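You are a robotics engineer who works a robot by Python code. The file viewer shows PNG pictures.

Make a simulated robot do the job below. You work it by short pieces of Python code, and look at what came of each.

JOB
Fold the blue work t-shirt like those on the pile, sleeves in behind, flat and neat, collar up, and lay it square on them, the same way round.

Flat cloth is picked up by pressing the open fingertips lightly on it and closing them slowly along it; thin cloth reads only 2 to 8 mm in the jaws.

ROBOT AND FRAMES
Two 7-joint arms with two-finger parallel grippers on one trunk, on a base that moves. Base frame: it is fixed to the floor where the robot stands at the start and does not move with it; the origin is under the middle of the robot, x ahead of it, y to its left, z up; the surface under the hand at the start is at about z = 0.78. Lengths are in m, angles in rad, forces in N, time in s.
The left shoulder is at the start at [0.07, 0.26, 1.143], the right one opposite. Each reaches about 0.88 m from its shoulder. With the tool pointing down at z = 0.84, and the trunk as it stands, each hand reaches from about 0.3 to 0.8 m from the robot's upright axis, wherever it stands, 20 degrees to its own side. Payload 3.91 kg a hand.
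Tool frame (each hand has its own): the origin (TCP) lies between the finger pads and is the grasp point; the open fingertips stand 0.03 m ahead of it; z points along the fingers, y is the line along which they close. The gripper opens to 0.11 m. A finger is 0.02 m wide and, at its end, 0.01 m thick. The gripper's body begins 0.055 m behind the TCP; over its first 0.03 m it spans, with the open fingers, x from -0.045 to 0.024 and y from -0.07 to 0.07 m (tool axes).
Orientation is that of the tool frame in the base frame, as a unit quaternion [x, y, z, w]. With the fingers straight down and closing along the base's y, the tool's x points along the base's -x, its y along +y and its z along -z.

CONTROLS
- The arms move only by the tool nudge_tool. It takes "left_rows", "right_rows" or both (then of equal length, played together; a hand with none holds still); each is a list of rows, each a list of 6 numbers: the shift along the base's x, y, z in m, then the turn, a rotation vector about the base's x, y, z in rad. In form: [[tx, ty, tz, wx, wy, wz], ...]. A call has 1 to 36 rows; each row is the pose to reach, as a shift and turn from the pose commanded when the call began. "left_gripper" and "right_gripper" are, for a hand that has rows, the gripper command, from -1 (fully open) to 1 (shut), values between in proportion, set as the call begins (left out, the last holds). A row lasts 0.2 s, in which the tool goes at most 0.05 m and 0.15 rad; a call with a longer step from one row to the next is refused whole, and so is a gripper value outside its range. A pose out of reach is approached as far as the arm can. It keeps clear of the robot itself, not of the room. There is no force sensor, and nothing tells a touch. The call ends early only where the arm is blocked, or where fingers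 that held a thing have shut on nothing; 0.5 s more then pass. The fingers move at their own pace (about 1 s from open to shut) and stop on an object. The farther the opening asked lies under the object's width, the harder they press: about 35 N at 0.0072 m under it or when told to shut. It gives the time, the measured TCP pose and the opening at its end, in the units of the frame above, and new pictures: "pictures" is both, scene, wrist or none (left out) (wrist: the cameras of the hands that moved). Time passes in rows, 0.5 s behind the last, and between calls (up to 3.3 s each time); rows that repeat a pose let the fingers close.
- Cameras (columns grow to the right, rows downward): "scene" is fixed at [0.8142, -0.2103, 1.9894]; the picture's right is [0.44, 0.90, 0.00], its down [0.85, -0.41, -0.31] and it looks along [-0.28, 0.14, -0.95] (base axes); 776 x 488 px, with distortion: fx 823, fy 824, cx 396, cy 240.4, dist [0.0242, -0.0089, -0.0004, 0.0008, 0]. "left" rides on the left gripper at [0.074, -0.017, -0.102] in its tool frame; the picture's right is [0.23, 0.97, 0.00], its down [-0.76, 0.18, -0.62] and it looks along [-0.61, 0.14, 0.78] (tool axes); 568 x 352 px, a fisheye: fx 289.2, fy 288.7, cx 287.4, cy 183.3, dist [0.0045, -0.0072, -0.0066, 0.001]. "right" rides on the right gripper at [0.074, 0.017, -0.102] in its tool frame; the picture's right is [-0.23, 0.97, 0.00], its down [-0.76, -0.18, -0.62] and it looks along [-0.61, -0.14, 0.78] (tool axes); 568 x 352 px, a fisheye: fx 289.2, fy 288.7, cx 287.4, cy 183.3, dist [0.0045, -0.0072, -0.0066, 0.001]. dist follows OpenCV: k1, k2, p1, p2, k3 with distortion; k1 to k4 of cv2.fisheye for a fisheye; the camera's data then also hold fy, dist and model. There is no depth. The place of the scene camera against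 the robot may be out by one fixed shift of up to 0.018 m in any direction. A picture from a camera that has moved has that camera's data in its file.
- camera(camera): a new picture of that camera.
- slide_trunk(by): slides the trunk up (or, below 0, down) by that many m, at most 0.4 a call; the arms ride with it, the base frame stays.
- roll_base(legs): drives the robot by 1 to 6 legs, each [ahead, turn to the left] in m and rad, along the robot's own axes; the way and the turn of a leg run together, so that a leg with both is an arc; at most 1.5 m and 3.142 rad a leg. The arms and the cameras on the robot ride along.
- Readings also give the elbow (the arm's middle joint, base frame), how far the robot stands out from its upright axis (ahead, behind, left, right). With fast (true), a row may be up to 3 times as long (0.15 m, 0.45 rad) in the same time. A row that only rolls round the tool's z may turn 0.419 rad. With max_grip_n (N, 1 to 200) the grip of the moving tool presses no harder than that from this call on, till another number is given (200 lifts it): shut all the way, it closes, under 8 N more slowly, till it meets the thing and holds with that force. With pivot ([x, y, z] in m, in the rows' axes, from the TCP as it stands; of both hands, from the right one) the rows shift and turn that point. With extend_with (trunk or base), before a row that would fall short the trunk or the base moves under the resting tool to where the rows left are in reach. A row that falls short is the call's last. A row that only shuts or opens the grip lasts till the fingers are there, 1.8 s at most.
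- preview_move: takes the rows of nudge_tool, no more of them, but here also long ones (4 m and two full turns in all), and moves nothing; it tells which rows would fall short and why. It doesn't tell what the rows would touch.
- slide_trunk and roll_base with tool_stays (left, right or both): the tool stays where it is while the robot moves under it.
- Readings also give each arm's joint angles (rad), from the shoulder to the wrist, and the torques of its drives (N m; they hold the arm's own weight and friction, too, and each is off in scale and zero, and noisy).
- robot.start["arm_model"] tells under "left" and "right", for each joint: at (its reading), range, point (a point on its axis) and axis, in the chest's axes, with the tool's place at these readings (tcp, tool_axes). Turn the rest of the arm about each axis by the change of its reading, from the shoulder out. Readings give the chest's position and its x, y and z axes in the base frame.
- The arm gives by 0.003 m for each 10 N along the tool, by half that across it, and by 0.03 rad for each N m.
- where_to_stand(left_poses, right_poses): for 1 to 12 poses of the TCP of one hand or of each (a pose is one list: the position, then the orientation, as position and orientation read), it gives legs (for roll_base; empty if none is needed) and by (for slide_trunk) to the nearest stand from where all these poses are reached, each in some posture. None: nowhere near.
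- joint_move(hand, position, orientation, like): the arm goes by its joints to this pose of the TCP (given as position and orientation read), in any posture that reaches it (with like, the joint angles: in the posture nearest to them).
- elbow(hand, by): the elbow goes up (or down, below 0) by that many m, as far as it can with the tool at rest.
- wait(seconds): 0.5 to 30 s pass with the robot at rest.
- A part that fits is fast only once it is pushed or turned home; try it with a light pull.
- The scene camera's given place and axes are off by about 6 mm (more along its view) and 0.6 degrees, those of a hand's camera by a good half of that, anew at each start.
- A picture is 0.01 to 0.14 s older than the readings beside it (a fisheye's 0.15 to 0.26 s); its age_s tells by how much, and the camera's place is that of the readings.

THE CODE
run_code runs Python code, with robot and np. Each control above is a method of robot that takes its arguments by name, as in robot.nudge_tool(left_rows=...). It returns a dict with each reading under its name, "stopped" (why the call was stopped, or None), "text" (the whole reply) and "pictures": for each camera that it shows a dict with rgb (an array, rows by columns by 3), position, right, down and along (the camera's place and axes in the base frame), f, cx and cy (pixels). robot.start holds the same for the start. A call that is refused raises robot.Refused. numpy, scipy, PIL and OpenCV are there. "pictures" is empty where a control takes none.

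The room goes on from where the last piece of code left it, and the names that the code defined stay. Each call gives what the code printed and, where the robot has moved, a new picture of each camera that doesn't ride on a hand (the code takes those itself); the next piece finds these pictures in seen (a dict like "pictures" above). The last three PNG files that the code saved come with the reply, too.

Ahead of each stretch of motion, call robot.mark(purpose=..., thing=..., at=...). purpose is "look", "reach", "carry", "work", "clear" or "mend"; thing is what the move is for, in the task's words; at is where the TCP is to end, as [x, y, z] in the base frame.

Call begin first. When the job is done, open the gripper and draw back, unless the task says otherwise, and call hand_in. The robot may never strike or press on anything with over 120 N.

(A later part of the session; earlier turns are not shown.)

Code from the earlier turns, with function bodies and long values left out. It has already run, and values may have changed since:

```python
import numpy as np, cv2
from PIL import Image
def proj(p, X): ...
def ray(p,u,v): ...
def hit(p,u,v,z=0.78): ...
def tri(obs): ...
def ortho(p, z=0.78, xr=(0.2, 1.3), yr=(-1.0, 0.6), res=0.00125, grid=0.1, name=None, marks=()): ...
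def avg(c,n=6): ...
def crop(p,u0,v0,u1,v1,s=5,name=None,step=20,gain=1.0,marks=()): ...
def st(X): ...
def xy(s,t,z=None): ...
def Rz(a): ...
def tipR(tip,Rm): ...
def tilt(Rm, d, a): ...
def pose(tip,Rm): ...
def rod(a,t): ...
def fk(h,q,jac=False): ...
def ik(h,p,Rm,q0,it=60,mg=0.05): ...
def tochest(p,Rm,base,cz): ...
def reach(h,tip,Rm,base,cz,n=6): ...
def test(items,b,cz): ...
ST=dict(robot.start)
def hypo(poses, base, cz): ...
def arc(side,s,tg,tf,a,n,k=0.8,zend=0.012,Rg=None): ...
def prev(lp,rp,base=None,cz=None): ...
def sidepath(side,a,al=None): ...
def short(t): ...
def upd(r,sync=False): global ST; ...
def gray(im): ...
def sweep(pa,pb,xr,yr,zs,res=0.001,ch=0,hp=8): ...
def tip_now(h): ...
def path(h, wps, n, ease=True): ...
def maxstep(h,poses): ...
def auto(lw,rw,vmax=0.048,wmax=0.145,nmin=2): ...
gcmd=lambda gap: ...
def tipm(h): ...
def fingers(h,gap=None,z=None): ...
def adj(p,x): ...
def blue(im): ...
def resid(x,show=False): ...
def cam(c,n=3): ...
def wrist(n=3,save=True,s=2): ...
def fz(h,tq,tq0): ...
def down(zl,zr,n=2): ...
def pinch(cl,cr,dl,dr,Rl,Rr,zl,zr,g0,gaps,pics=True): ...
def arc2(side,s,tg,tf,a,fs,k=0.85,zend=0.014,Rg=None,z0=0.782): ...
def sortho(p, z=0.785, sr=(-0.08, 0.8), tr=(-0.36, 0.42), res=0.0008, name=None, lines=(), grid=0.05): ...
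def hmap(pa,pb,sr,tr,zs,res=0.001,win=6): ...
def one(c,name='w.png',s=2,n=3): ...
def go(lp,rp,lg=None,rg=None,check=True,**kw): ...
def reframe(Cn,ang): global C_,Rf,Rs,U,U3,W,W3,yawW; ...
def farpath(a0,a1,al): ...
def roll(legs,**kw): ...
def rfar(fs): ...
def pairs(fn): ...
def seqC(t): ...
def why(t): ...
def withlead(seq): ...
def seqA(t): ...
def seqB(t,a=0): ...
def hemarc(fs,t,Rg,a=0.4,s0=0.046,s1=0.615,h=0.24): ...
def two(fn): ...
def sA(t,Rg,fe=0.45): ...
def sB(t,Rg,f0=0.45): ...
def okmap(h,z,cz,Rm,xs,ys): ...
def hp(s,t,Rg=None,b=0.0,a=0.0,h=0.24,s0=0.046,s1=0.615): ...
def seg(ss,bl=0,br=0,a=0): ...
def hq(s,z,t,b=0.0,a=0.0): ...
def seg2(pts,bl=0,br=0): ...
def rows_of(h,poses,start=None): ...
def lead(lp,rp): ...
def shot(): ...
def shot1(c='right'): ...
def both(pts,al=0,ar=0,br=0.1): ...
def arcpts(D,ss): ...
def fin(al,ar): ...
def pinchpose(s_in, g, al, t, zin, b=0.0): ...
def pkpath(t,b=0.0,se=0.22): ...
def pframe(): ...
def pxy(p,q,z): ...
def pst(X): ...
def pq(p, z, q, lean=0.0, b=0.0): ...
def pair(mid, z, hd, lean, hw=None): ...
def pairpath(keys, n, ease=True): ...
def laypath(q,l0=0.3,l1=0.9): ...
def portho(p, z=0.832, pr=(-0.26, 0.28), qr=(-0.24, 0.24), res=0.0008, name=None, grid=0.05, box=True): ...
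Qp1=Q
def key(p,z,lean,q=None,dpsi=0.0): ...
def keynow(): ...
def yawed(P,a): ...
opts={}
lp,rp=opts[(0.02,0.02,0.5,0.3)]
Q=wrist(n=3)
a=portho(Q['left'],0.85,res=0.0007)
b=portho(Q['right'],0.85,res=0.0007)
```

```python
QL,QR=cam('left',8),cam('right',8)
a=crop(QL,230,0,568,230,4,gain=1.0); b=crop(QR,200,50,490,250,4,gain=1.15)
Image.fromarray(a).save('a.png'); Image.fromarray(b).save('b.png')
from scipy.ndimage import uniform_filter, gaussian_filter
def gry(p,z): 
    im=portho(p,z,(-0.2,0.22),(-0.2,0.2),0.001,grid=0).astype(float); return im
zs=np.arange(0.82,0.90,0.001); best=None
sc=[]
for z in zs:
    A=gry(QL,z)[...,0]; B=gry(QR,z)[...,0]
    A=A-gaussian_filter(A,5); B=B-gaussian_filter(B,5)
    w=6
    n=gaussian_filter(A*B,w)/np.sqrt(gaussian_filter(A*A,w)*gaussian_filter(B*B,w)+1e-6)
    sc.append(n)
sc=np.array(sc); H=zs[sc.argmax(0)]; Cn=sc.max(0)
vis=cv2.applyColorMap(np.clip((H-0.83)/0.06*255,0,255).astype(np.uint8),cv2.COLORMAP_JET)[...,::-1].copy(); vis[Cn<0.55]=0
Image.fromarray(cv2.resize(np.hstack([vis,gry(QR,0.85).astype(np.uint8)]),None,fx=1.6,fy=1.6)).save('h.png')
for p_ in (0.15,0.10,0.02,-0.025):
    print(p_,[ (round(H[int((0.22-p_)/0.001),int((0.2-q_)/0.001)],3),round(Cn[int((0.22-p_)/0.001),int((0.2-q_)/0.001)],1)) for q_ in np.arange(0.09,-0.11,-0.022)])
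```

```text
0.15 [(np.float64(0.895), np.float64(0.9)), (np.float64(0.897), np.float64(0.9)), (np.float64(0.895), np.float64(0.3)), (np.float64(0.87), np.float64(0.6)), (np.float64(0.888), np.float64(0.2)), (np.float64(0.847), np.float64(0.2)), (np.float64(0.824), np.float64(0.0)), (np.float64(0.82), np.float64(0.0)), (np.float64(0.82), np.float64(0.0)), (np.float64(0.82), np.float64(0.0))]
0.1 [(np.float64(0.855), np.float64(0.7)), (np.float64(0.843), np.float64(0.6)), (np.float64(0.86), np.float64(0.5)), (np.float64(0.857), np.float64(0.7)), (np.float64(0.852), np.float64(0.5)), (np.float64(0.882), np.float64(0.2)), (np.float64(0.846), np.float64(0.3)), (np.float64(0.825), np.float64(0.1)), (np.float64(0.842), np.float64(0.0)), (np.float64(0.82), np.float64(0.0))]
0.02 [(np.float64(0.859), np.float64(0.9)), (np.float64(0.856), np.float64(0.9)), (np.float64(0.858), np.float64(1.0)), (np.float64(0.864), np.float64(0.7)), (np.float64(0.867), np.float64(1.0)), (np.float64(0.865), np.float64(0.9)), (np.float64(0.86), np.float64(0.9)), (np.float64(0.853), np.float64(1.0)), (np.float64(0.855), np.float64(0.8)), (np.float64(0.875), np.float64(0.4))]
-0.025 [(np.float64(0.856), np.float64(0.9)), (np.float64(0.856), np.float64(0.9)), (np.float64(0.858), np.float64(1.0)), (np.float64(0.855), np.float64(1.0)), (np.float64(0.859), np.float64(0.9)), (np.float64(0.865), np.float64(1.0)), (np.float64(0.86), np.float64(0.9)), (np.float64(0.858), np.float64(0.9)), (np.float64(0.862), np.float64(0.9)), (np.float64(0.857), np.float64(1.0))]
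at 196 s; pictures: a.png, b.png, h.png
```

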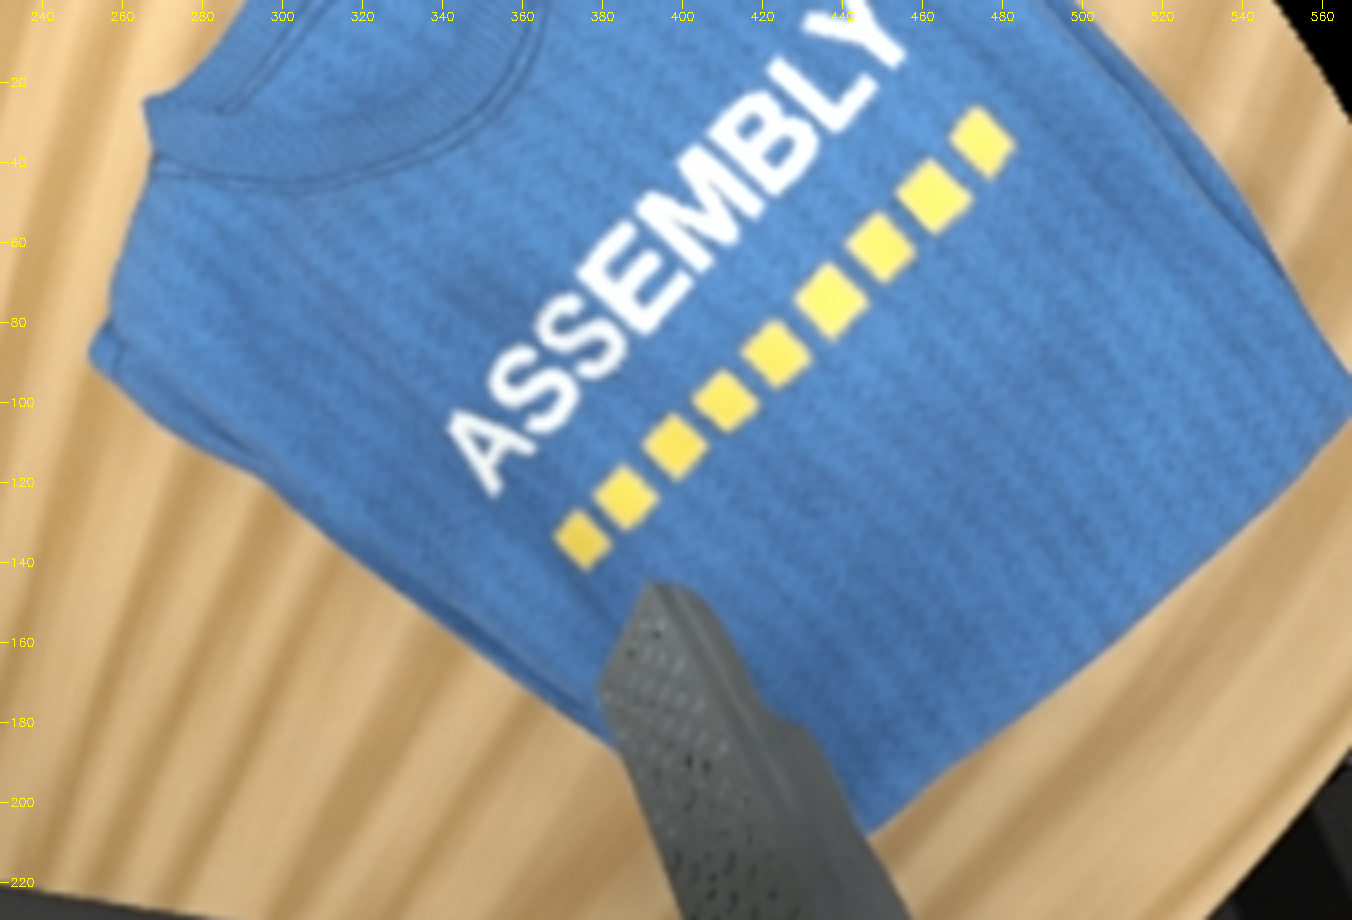

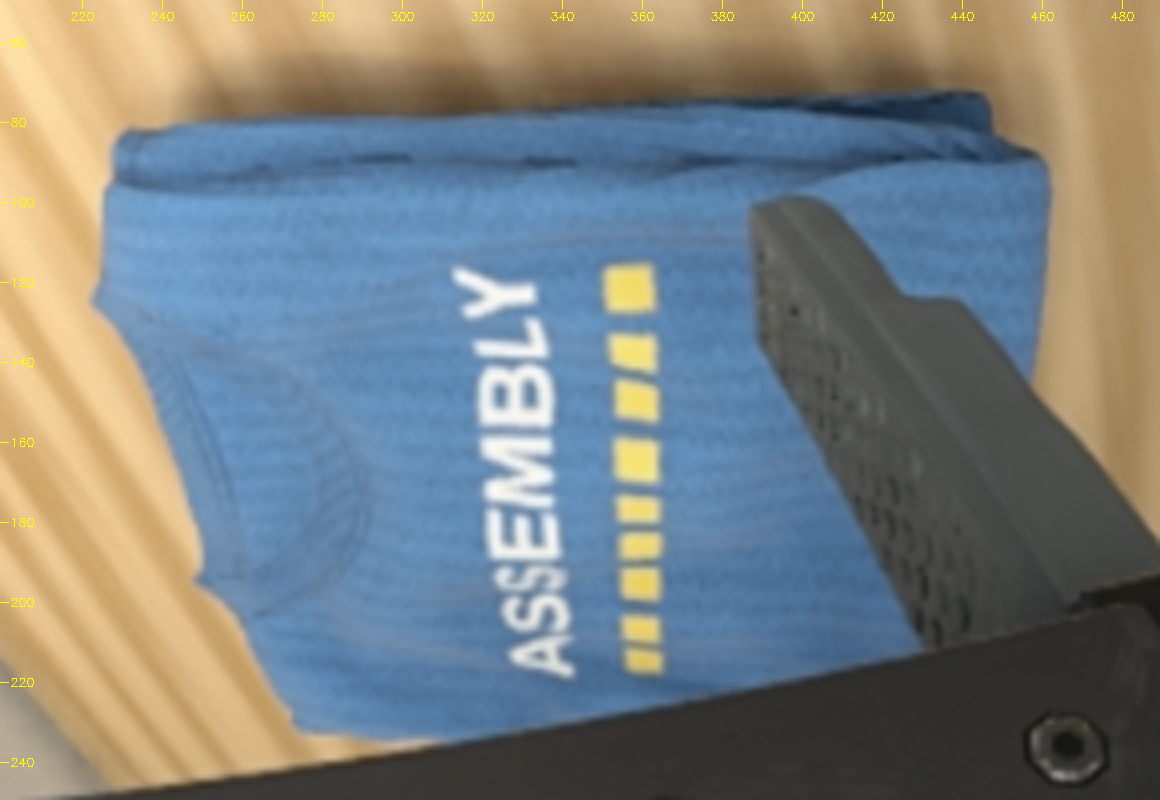

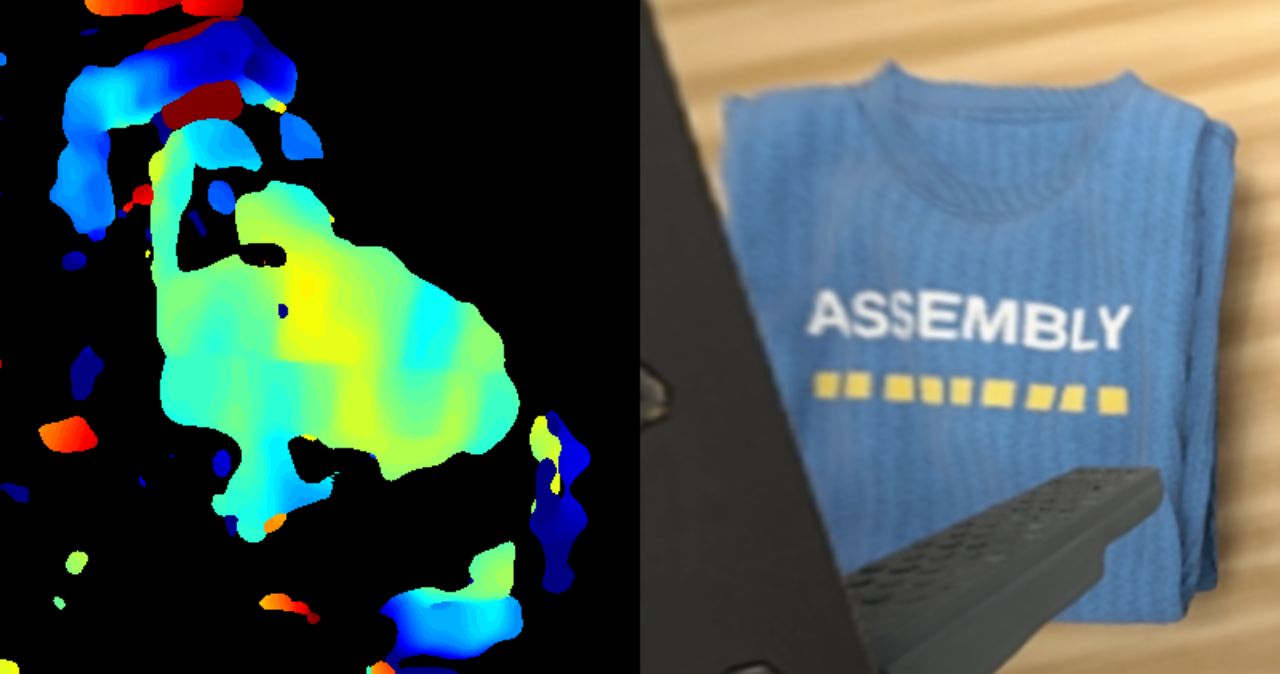

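```python
for n,a,b in (('hem L',(251.5,88),(273,232)),('shoulder L',(257,77),(272,226.5)),('neck L',(265,25),(247,195)),('dash1',(375,134),(360,214.5)),('dash9',(475,35),(357,121)),('scoop',(363,13),(292,168))):
    X,e=tri([(QL,*a),(QR,*b)]); print(n,np.round(pst(X),3),round(X[2],3),e)
for n,u,v,z in (('shoulder R',225.5,96,0.85),('hem R',229,82,0.836),('neck R',222,125,0.84),('side R front',300,90,0.85),('side R hem',300,78.5,0.838),('side R front',380,90,0.85),('side R hem',380,77,0.838),('near R',461,90,0.847),('pile nearR',445,73,0.812),('pile R',380,74,0.812)):
    print(n,np.round(pst(hit(QR,u,v,z)),3))
for n,u,v,z in (('side L hem',295,120,0.84),('side L hem',350,165,0.84),('near',450,206,0.847),('near',565,104,0.847),('side R',500,9,0.84),('side R',545,58,0.845)):
    print(n,np.round(pst(hit(QL,u,v,z)),3))
S7_=cam('scene',4)
for n,u,v,z in (('nearL',101,421,0.848),('near',5,433,0.848),('pile',112,423,0.83)):
    print(n,np.round(pst(hit(S7_,u,v,z)),3))
# pile outline as seen before the lay-down
for n,u,v in (('pile neck R',222,44),('pile sh R',226,15),('pile neck L',240,103)):
    print(n,np.round(pst(hit(Qp1['right'],u,v,0.83)),3))
a=portho(Qp1['right'],0.832,res=0.0008); b=portho(QR,0.845,res=0.0008)
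Image.fromarray(np.hstack([a,b])).save('o.png')
```

```text
hem L [0.161 0.147] 0.849 [array([-0.6, -0.8]), array([0.7, 0.1])]
shoulder L [0.157 0.125] 0.853 [array([0.3, 0.3]), array([-0.3, -0. ])]
neck L [0.196 0.059] 0.834 [array([-0.4, -0.5]), array([0.5, 0. ])]
dash1 [-0.021  0.077] 0.855 [array([-0.1, -0.1]), array([0.1, 0. ])]
dash9 [-0.031 -0.1  ] 0.856 [array([0., 0.]), array([-0., -0.])]
scoop [ 0.075 -0.035] 0.87 [array([2.1, 2.7]), array([-2.6, -0.4])]
shoulder R [ 0.151 -0.153]
hem R [ 0.147 -0.169]
neck R [ 0.184 -0.101]
side R front [ 0.038 -0.147]
side R hem [ 0.039 -0.159]
side R front [-0.064 -0.139]
side R hem [-0.065 -0.152]
near R [-0.168 -0.136]
pile nearR [-0.153 -0.146]
pile R [-0.065 -0.147]
side L hem [0.078 0.149]
side L hem [-0.026  0.146]
near [-0.167  0.08 ]
near [-0.169 -0.133]
side R [-0.035 -0.149]
side R [-0.111 -0.149]
nearL [-0.16   0.122]
near [-0.168 -0.004]
pile [-0.157  0.131]
pile neck R [ 0.183 -0.076]
pile sh R [ 0.155 -0.135]
pile neck L [0.183 0.068]
at 196 s; pictures: o.png
```

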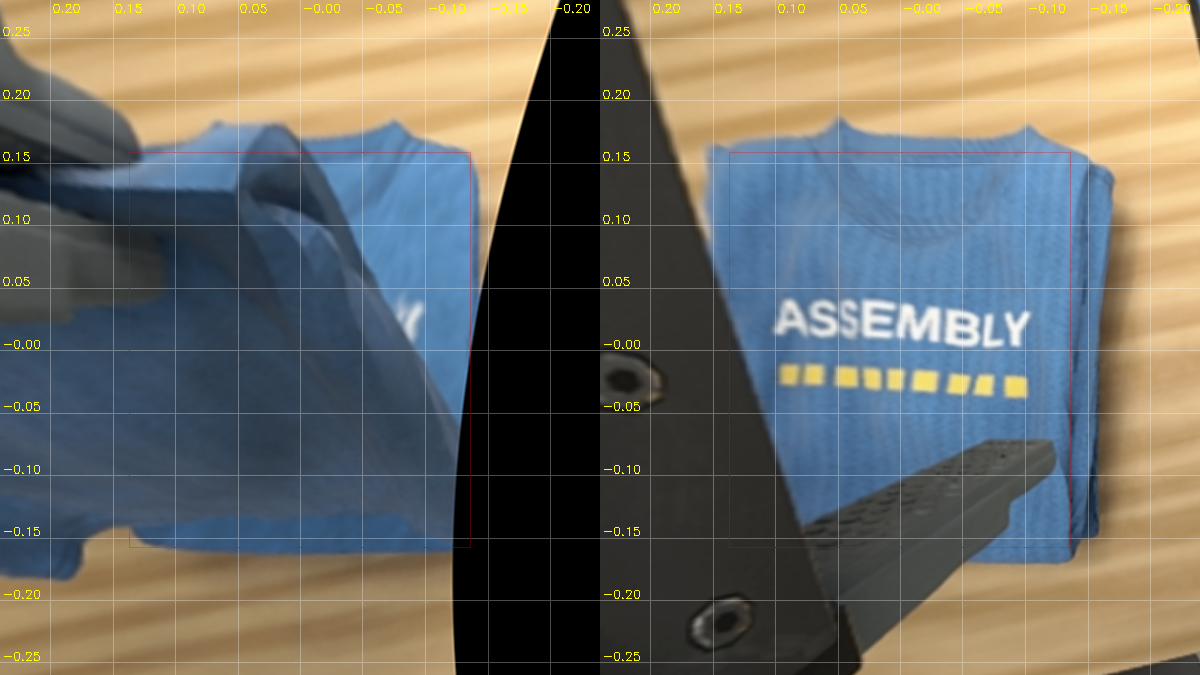

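```python
print(ST['left_joint angles'],ST['right_joint angles'])
bx,by,bh=ST['robot x, y, heading']
def rel(P,dz): return (P[0]+[0,0,0],P[1])
for cz in (1.30,1.25,1.2,1.15):
  for ln in (0.0,0.15,0.3):
    dz=cz-ST['chest position'][2]
    lw=[pq(0.09,0.90,0.18,ln),pq(0.09,0.82,0.18,ln),pq(0.09,0.82,0.148,ln)]
    rw=[pq(0.09,0.90,-0.2,ln),pq(0.09,0.82,-0.2,ln),pq(0.09,0.82,-0.155,ln)]
    print(cz,ln,why(prev(lw,rw,(bx,by,bh),cz)))
```

```text
[0.852, -0.197, -0.37, 1.148, -1.182, -1.782, -2.777] [1.515, 0.443, -1.689, 1.492, -1.248, -0.283, 0.941]
1.3 0.0 l:1,2,3(joint 7 at its end (1  0.048);r:1,2,3(joint 3 at its end (1  0.037)
1.3 0.15 l:1,2,3(joint 7 at its end (1  0.008);r:1,2,3(joint 3 at its end (1  0.012)
1.3 0.3 r:3(joint 3 at its end (1  0.045)
1.25 0.0 l:1,2,3(joint 7 at its end (1  0.043);r:1,2,3(joint 3 at its end (1  0.03)
1.25 0.15 l:2(the arm can't take tha 0.062);r:1,2,3(joint 3 at its end (1  0.005)
1.25 0.3 OK
1.2 0.0 l:1,2,3(joint 7 at its end (1  0.041);r:1,2,3(joint 3 at its end (1  0.03)
1.2 0.15 l:1,2(joint 5, 7 at its end  0.09);r:2,3(joint 3 at its end (1  0.06)
1.2 0.3 l:1,2(joint 5, 7 at its end  0.086)
1.15 0.0 l:1,2,3(joint 5, 6, 7 at its e 0.116);r:1,2,3(joint 3 at its end (1  0.034)
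1.15 0.15 l:1,2,3(joint 5, 7 at its end  0.119);r:2,3(joint 3 at its end (1  0.02)
1.15 0.3 l:1,2,3(joint 5, 7 at its end  0.113)
at 196 s; pictures: scene
```

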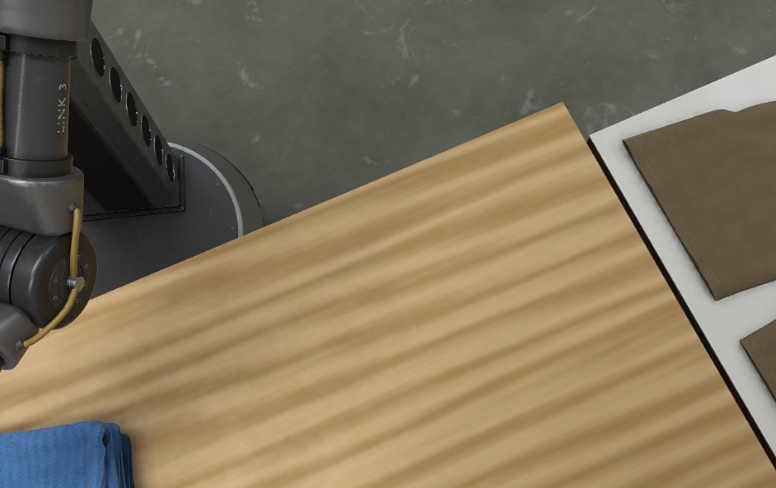

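```python
def hyp_auto(h,wps,base,cz,n=10):
    return path(h,hypo(wps,base,cz),n)
for fw,cz in ((0.10,1.4235),(0.15,1.4235),(0.2,1.4235),(0.10,1.33),(0.0,1.27),(0.0,1.24)):
  for ln in (0.0,0.15,0.3,0.4):
    base=(bx+fw*np.cos(bh),by+fw*np.sin(bh),bh)
    rp=hyp_auto('right',[pq(0.09,0.90,-0.2,ln),pq(0.09,0.815,-0.2,ln)],base,cz)+hypo([pq(0.09,0.815,-0.175,ln),pq(0.09,0.815,-0.15,ln),pq(0.11,0.815,-0.15,ln)],base,cz)
    print(fw,cz,ln,why(prev(None,rp)))
```

```text
0.1 1.4235 0.0 r:8,9,10,11,12,13(joint 3 at its end (1  0.029)
0.1 1.4235 0.15 r:10,11,12,13(joint 3 at its end (1  0.004)
0.1 1.4235 0.3 OK
0.1 1.4235 0.4 OK
0.15 1.4235 0.0 r:13(joint 3 at its end (1  0.02)
0.15 1.4235 0.15 OK
0.15 1.4235 0.3 OK
0.15 1.4235 0.4 OK
0.2 1.4235 0.0 OK
0.2 1.4235 0.15 OK
0.2 1.4235 0.3 OK
0.2 1.4235 0.4 OK
0.1 1.33 0.0 r:13(joint 3 at its end (1  0.019)
0.1 1.33 0.15 OK
0.1 1.33 0.3 OK
0.1 1.33 0.4 OK
0.0 1.27 0.0 r:5,6,7,8,9,10,11,12,13(joint 3 at its end (1  0.016)
0.0 1.27 0.15 r:6,7,8,9,10,11,12,13(joint 3 at its end (1  0.012)
0.0 1.27 0.3 r:12,13(the arm would meet the 0.014)
0.0 1.27 0.4 OK
0.0 1.24 0.0 r:5,6,7,8,9,10,11,12,13(joint 3 at its end (1  0.014)
0.0 1.24 0.15 r:6,7,8,9,10,11,12,13(joint 3 at its end (1  0.007)
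0.0 1.24 0.3 r:13(the arm would meet the 0.015)
0.0 1.24 0.4 OK
at 196 s; pictures: scene
```

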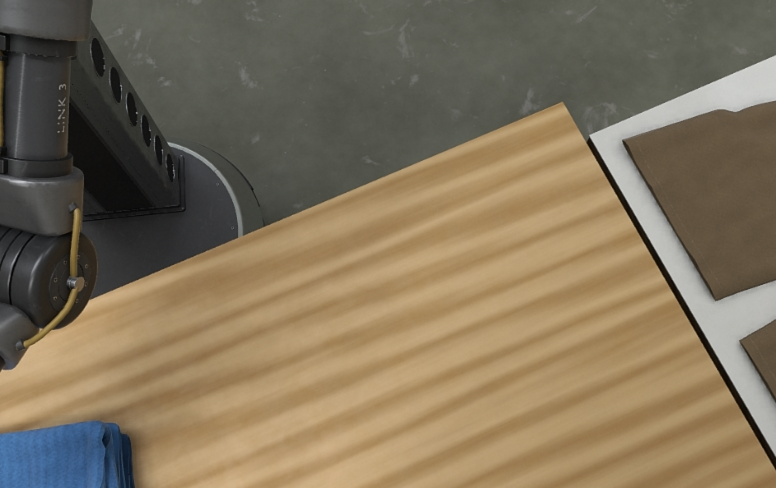

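```python
print('table far corner',hit(QR,114,95.5,0.779),hit(QR,225,246,0.779),hit(QL,178,3,0.779),hit(QL,165,200,0.779))
robot.mark(purpose='reach',thing='right side edge of the folded t-shirt',at=[float(v) for v in tipR(*pq(0.095,0.822,-0.195,0.1))])
roll([[0.17,0.0]])
QL2,QR2=cam('left',6),cam('right',6)
Image.fromarray(np.vstack([crop(QL2,0,0,568,300,2,step=50,gain=1.1),crop(QR2,0,0,568,300,2,step=50,gain=1.1)])).save('w.png')
a=portho(QL2,0.845,res=0.0008); b=portho(QR2,0.845,res=0.0008)
Image.fromarray(np.hstack([a,b])).save('o.png')
crop(QR2,330,20,568,220,5,'b.png',gain=1.15)
```

```text
table far corner [ 1.0896 -0.9753  0.779 ] [ 1.1258 -0.4579  0.779 ] [ 1.1129 -0.6494  0.779 ] [ 1.1195 -0.0854  0.779 ]
base [0.212, -0.529, -0.346] stopped None tips [ 0.8483 -0.7157  1.0778] [ 0.7399 -0.9244  1.0771]
at 198 s; pictures: scene, w.png, o.png, b.png
```

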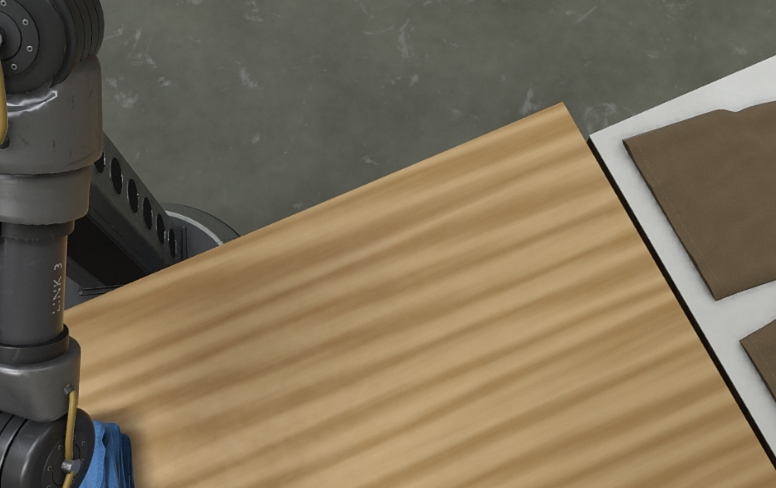

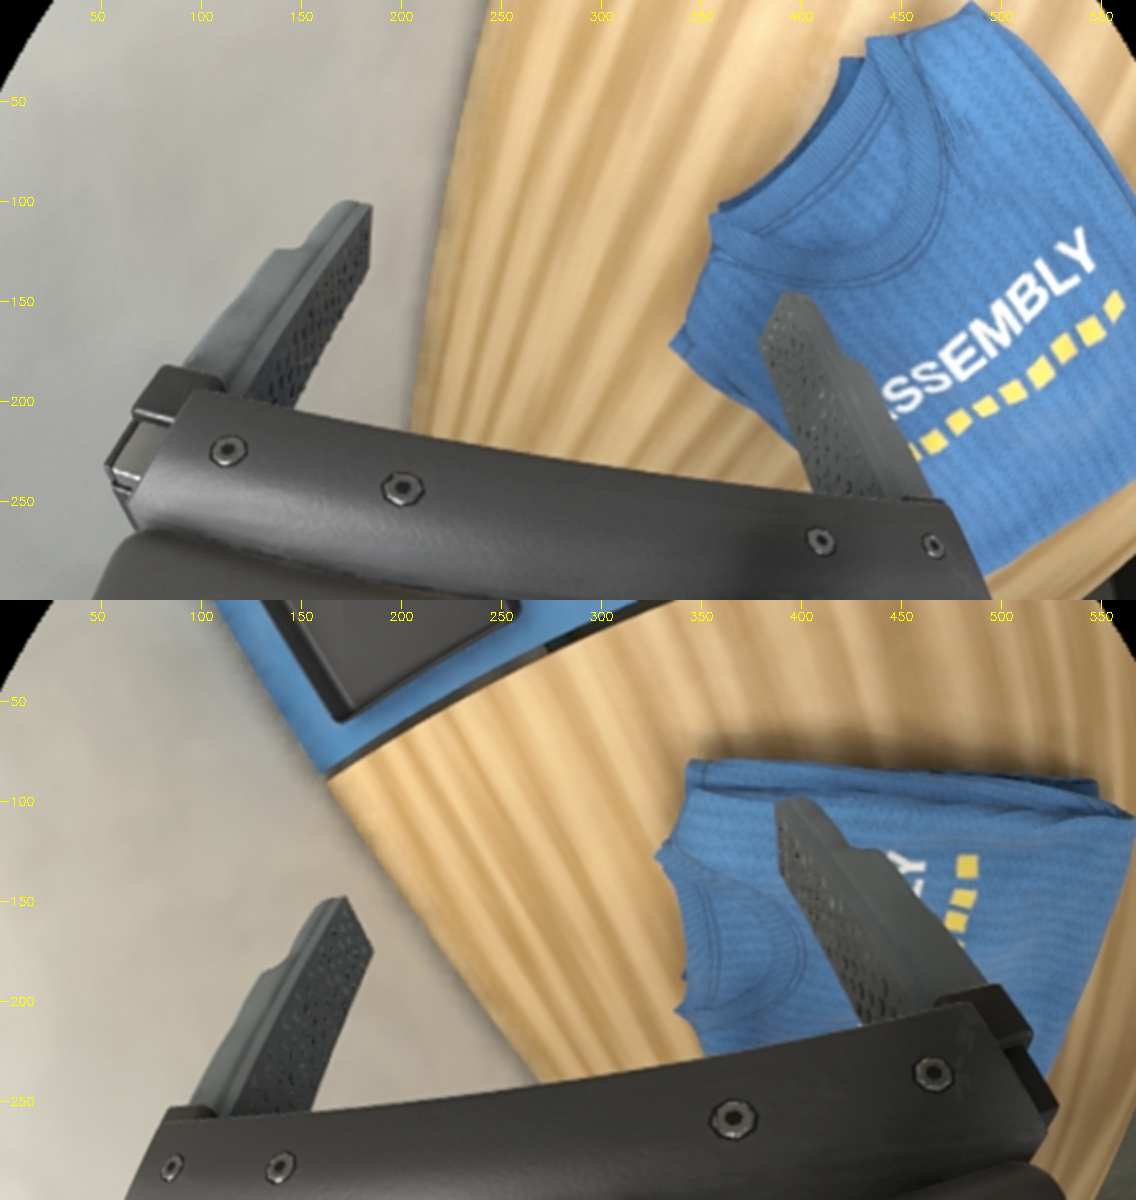

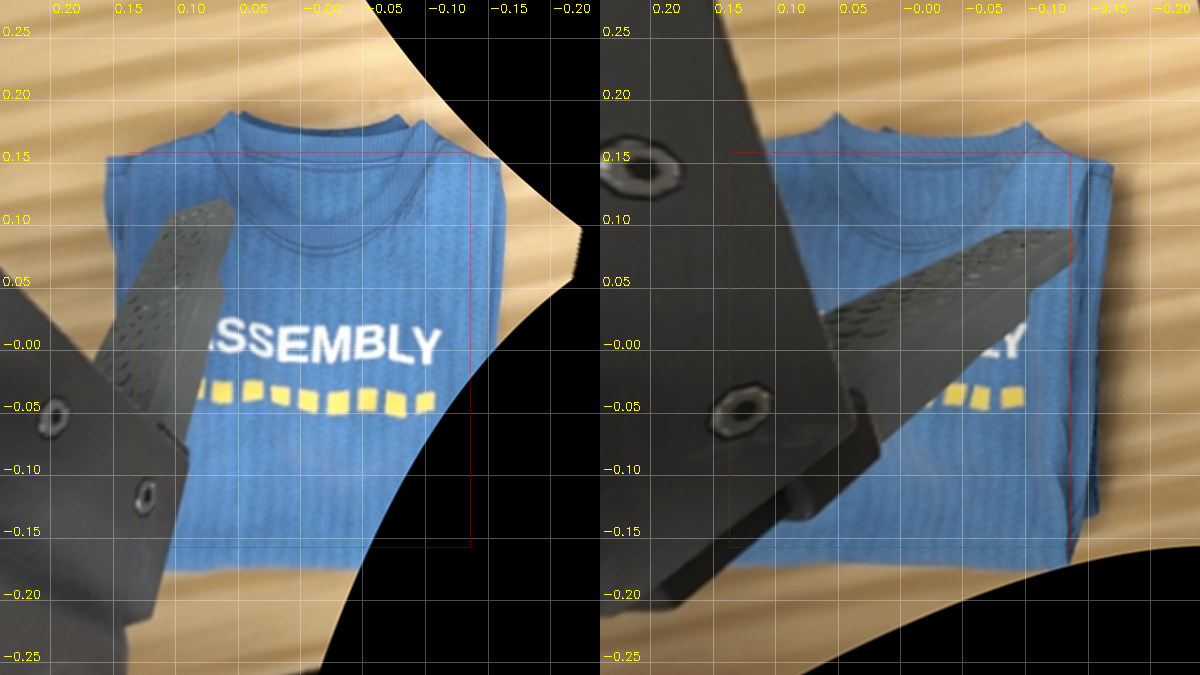

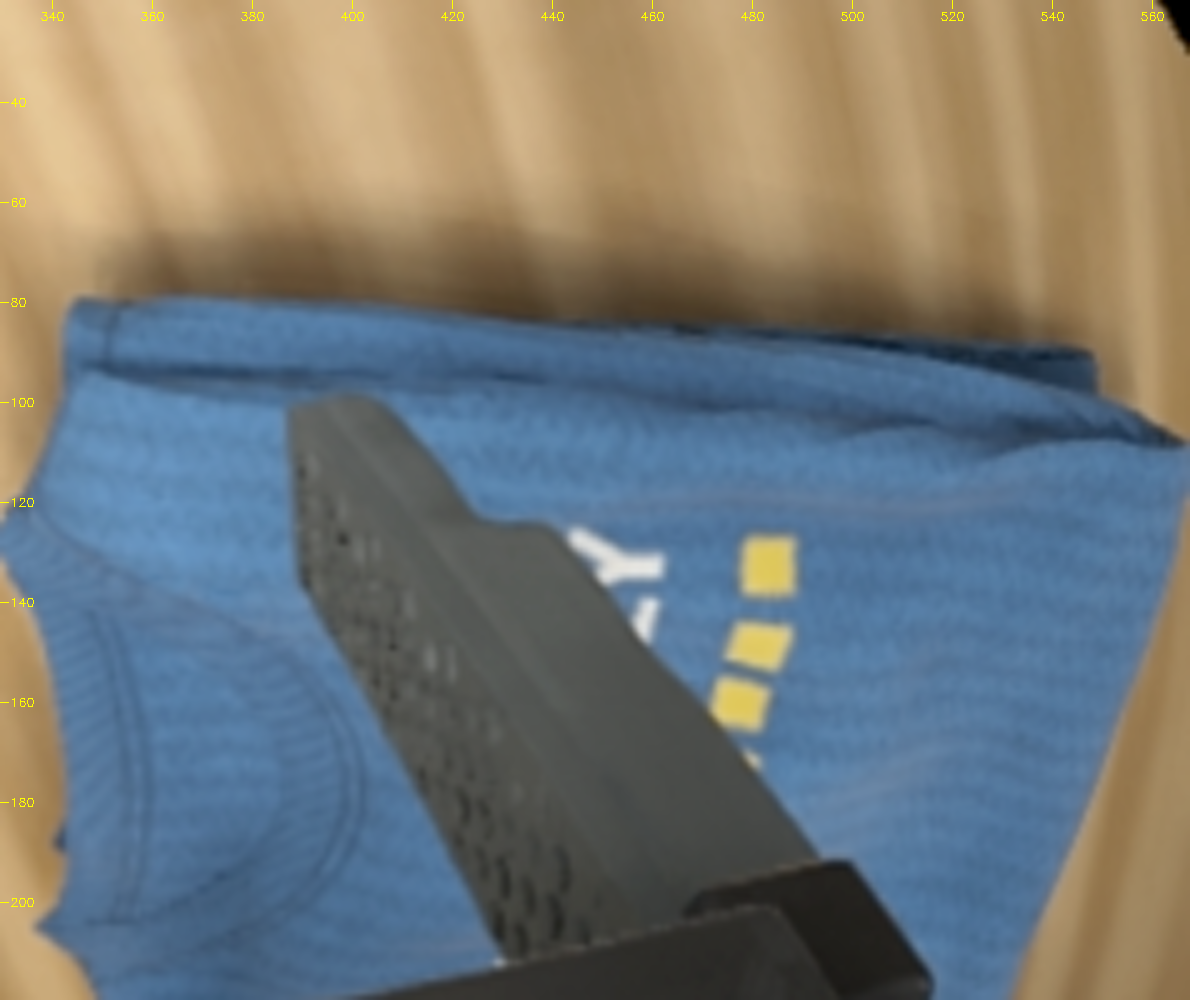

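```python
for n,obs in (('hem R',[(QR,228.5,83),(QR2,344,80)]),('hem R3',[(QR,228.5,83),(QR2,344,80),(QL2,485,1)]),('sh R',[(QR,226,96),(QR2,347,94)]),('neck R',[(QR,222,125),(QR2,327,128),(QL2,432,19)]),('hem L',[(QL,251.5,88),(QL2,334,172)]),('neck L',[(QL,265,25),(QL2,354,107),(QR2,337,205)])):
    X,e=tri(obs); print(n,np.round(pst(X),3),round(X[2],3),e)
lp,rp=auto(None,[pq(0.10,0.90,-0.205,0.15),pq(0.095,0.823,-0.197,0.1)])
print(len(rp),why(prev(None,rp+[pq(0.095,0.823,-0.152,0.1)])))
```

```text
hem R [ 0.15  -0.166] 0.833 [array([0. , 0.4]), array([-0. , -0.4])]
hem R3 [ 0.152 -0.164] 0.828 [array([1.1, 0.7]), array([-0.4, -0. ]), array([ 0.2, -1.2])]
sh R [ 0.145 -0.156] 0.858 [array([0. , 0.1]), array([ 0. , -0.1])]
neck R [ 0.186 -0.098] 0.837 [array([0.7, 0.9]), array([-0.6, -0.6]), array([ 0.4, -0.6])]
hem L [0.155 0.143] 0.86 [array([-0.6,  0.6]), array([ 0.6, -0.6])]
neck L [0.192 0.058] 0.839 [array([0.4, 0.4]), array([ 0.3, -0.4]), array([-0.4,  0.3])]
7 OK
at 198 s; pictures: scene
```

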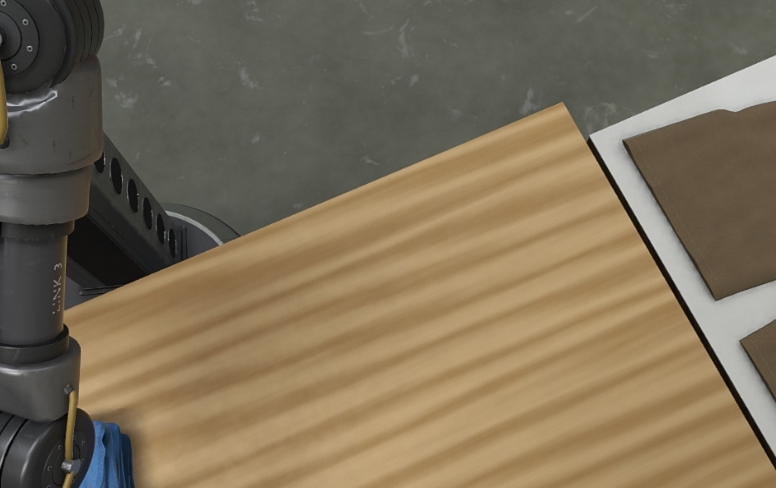

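```python
lp,rp=auto(None,[pq(0.10,0.90,-0.205,0.15),pq(0.095,0.817,-0.190,0.1)])
go(None,rp,None,0.07)
qa=cam('right',3); i0=crop(qa,100,20,480,240,3,gain=1.25,step=1000)
la=cam('left',3); j0=crop(la,390,0,568,130,5,gain=1.15,step=1000)
print(pst(tipm('right')))
Image.fromarray(i0).save('a.png'); Image.fromarray(j0).save('b.png')
```

```text
right tip [ 0.7045 -0.8762  0.8168] err mm [ 1.9 -0.  -0.2] gap 0.0698 tq [26.68 -0.05  4.04 -1.17  0.17  0.19 -0.18]
[ 0.0968 -0.1896]
at 201 s; pictures: scene, a.png, b.png
```

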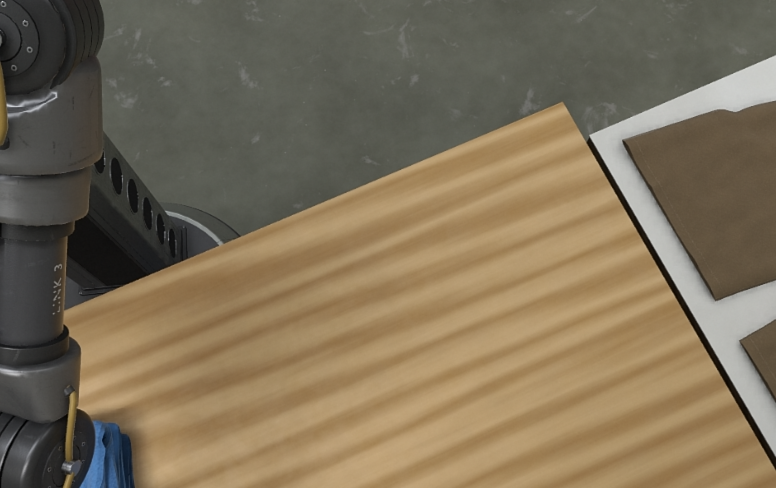

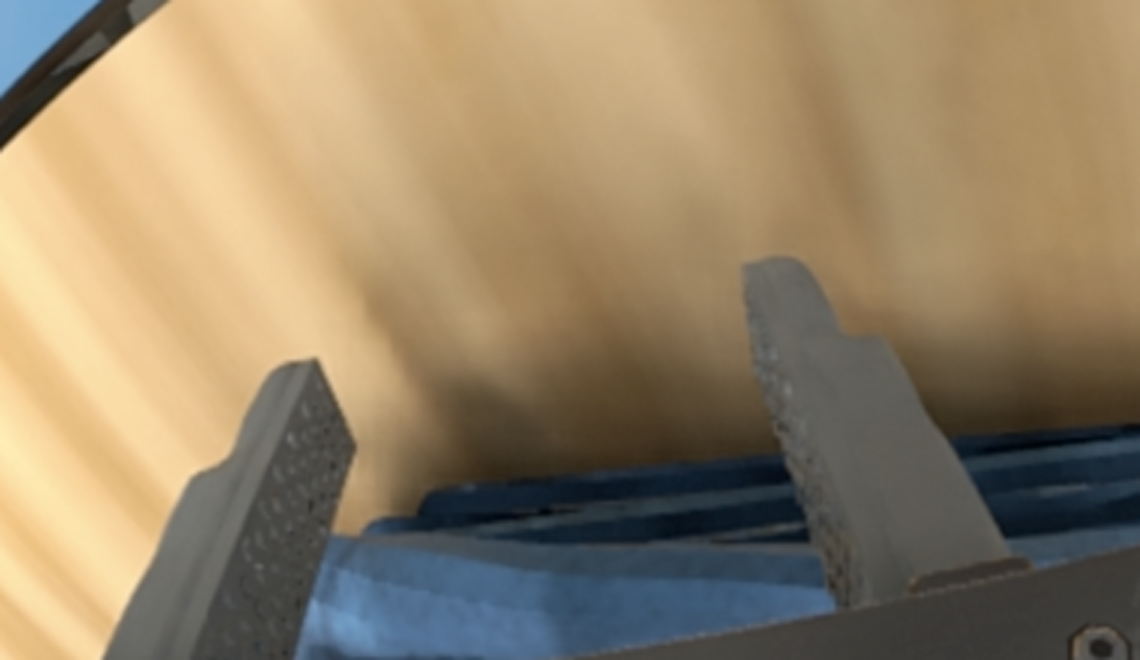

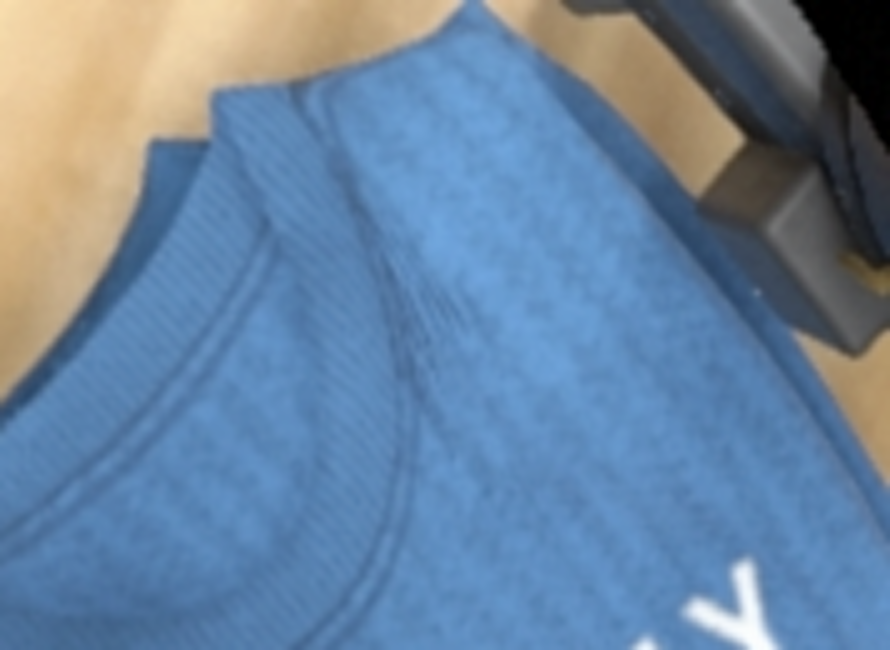

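```python
robot.mark(purpose='work',thing='right side edge of the folded t-shirt (pat it square)',at=[float(v) for v in tipR(*pq(0.095,0.83,-0.155,0.1))])
rp=[pq(0.095,0.819,-0.178,0.1),pq(0.095,0.823,-0.169,0.1),pq(0.095,0.827,-0.161,0.1),pq(0.095,0.831,-0.154,0.1)]
go(None,rp)
qa=cam('right',3); i0=crop(qa,100,20,480,240,3,gain=1.25,step=1000)
la=cam('left',3); j0=crop(la,300,0,568,220,4,gain=1.15,step=1000)
print(pst(tipm('right')))
Image.fromarray(i0).save('a.png'); Image.fromarray(j0).save('b.png')
a=portho(QL2,0.845,res=0.0008); b=portho(la,0.845,res=0.0008)
Image.fromarray(np.hstack([a,b])).save('o.png')
```

```text
right tip [ 0.7133 -0.841   0.8316] err mm [1.4 0.3 0.6] gap 0.0698 tq [25.96  0.08  4.66  0.02  0.38  0.23 -0.2 ]
[ 0.0963 -0.1533]
at 202 s; pictures: scene, a.png, b.png, o.png
```

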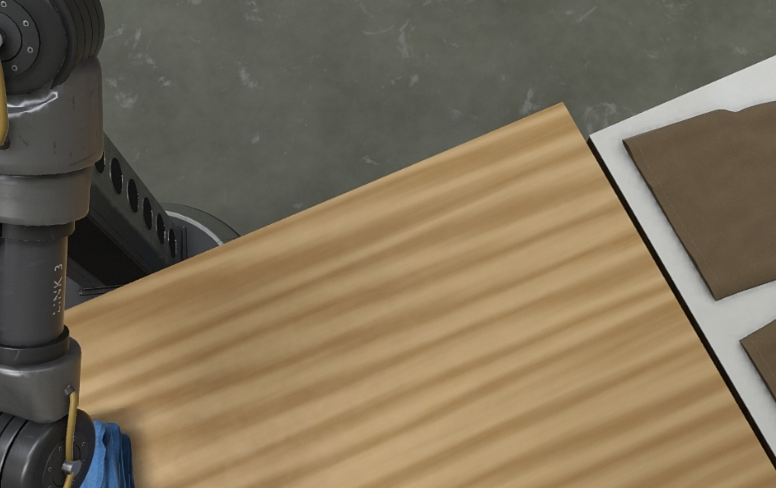

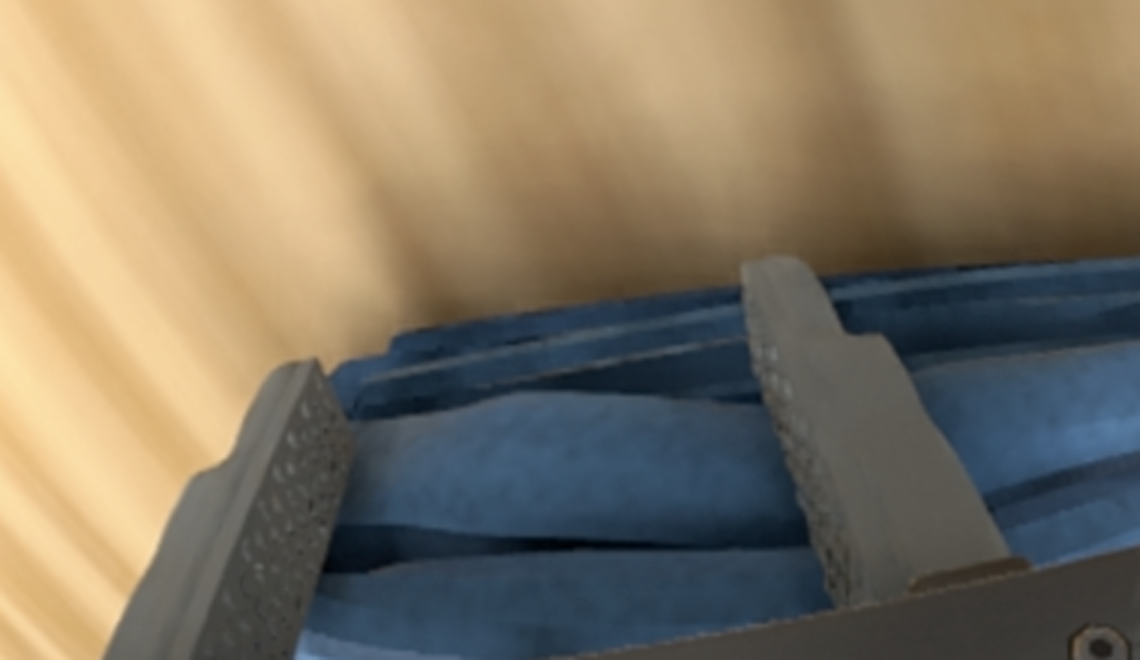

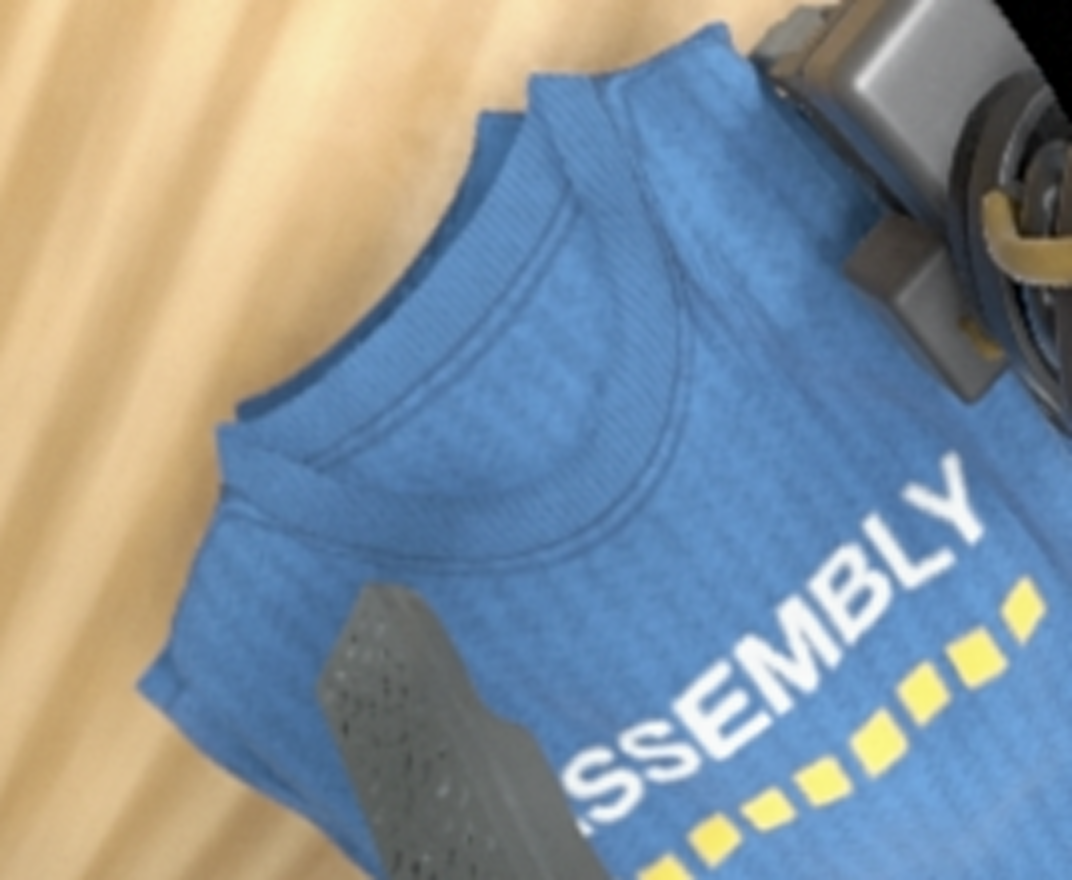

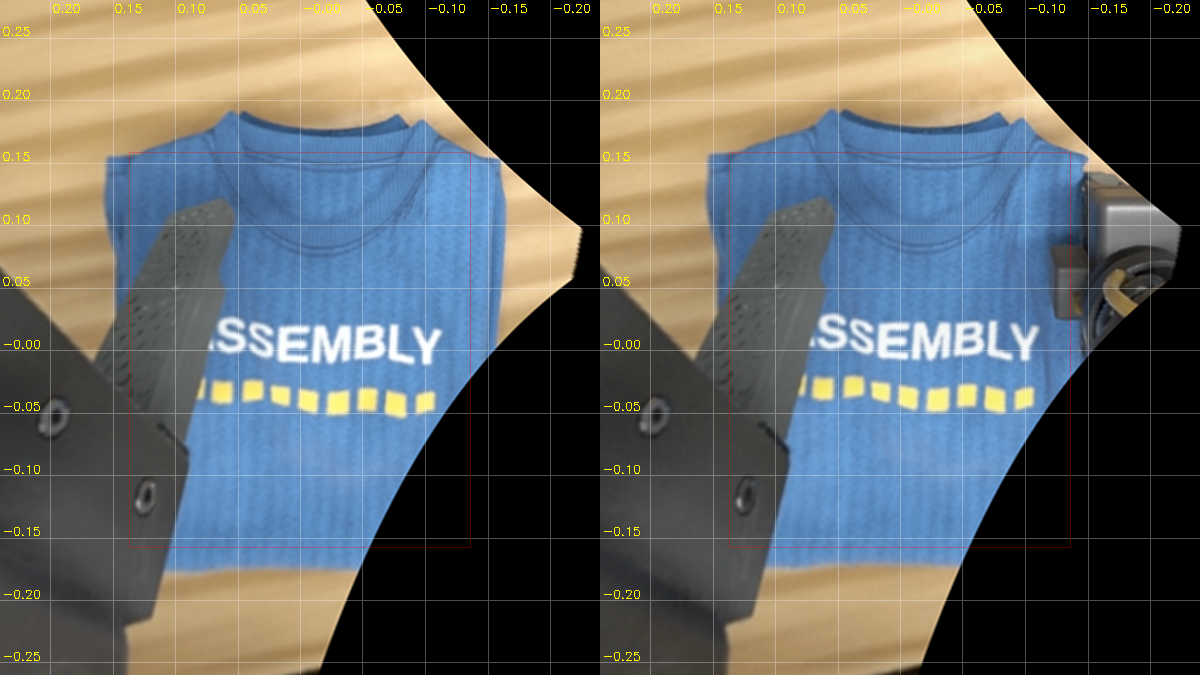

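```python
rp=[pq(0.095,0.836,-0.152,0.04),pq(0.095,0.837,-0.145,0.02)]
go(None,rp)
qa=cam('right',2); i0=crop(qa,100,60,480,240,3,gain=1.25,step=1000)
robot.mark(purpose='clear',thing='folded blue work t-shirt on the pile',at=[float(v) for v in tipR(*pq(0.06,1.05,-0.21,0.2))])
lp,rp=auto(None,[pq(0.095,0.838,-0.175,0.04),pq(0.09,0.87,-0.205,0.08),pq(0.06,1.05,-0.21,0.2)],vmax=0.04)
print([np.round(np.r_[pst(p[0]),p[0][2]],3) for p in rp])
go(None,rp,None,0.11)
QL3,QR3=cam('left',6),cam('right',6)
Image.fromarray(i0).save('a.png')
Image.fromarray(np.vstack([crop(QL3,250,0,568,260,3,step=50,gain=1.1),crop(QR3,200,30,518,260,3,step=50,gain=1.1)])).save('w.png')
a=portho(QL3,0.845,res=0.0008); b=portho(QR3,0.845,res=0.0008)
Image.fromarray(np.hstack([a,b])).save('o.png')
```

```text
right tip [ 0.7155 -0.8332  0.8371] err mm [ 1.3 -0.6  0.1] gap 0.0698 tq [26.2  -0.46  4.24  0.31  0.33  0.14 -0.03]
[array([ 0.095, -0.169,  0.836]), array([ 0.093, -0.193,  0.852]), array([ 0.088, -0.212,  0.884]), array([ 0.082, -0.221,  0.922]), array([ 0.075, -0.223,  0.96 ]), array([ 0.069, -0.22 ,  0.996]), array([ 0.064, -0.215,  1.027]), array([ 0.06, -0.21,  1.05])]
right tip [ 0.6646 -0.8862  1.0503] err mm [1.  0.2 0.3] gap 0.11 tq [25.06  0.96  6.89 -0.5   0.23  0.08 -0.18]
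at 205 s; pictures: scene, a.png, w.png, o.png
```

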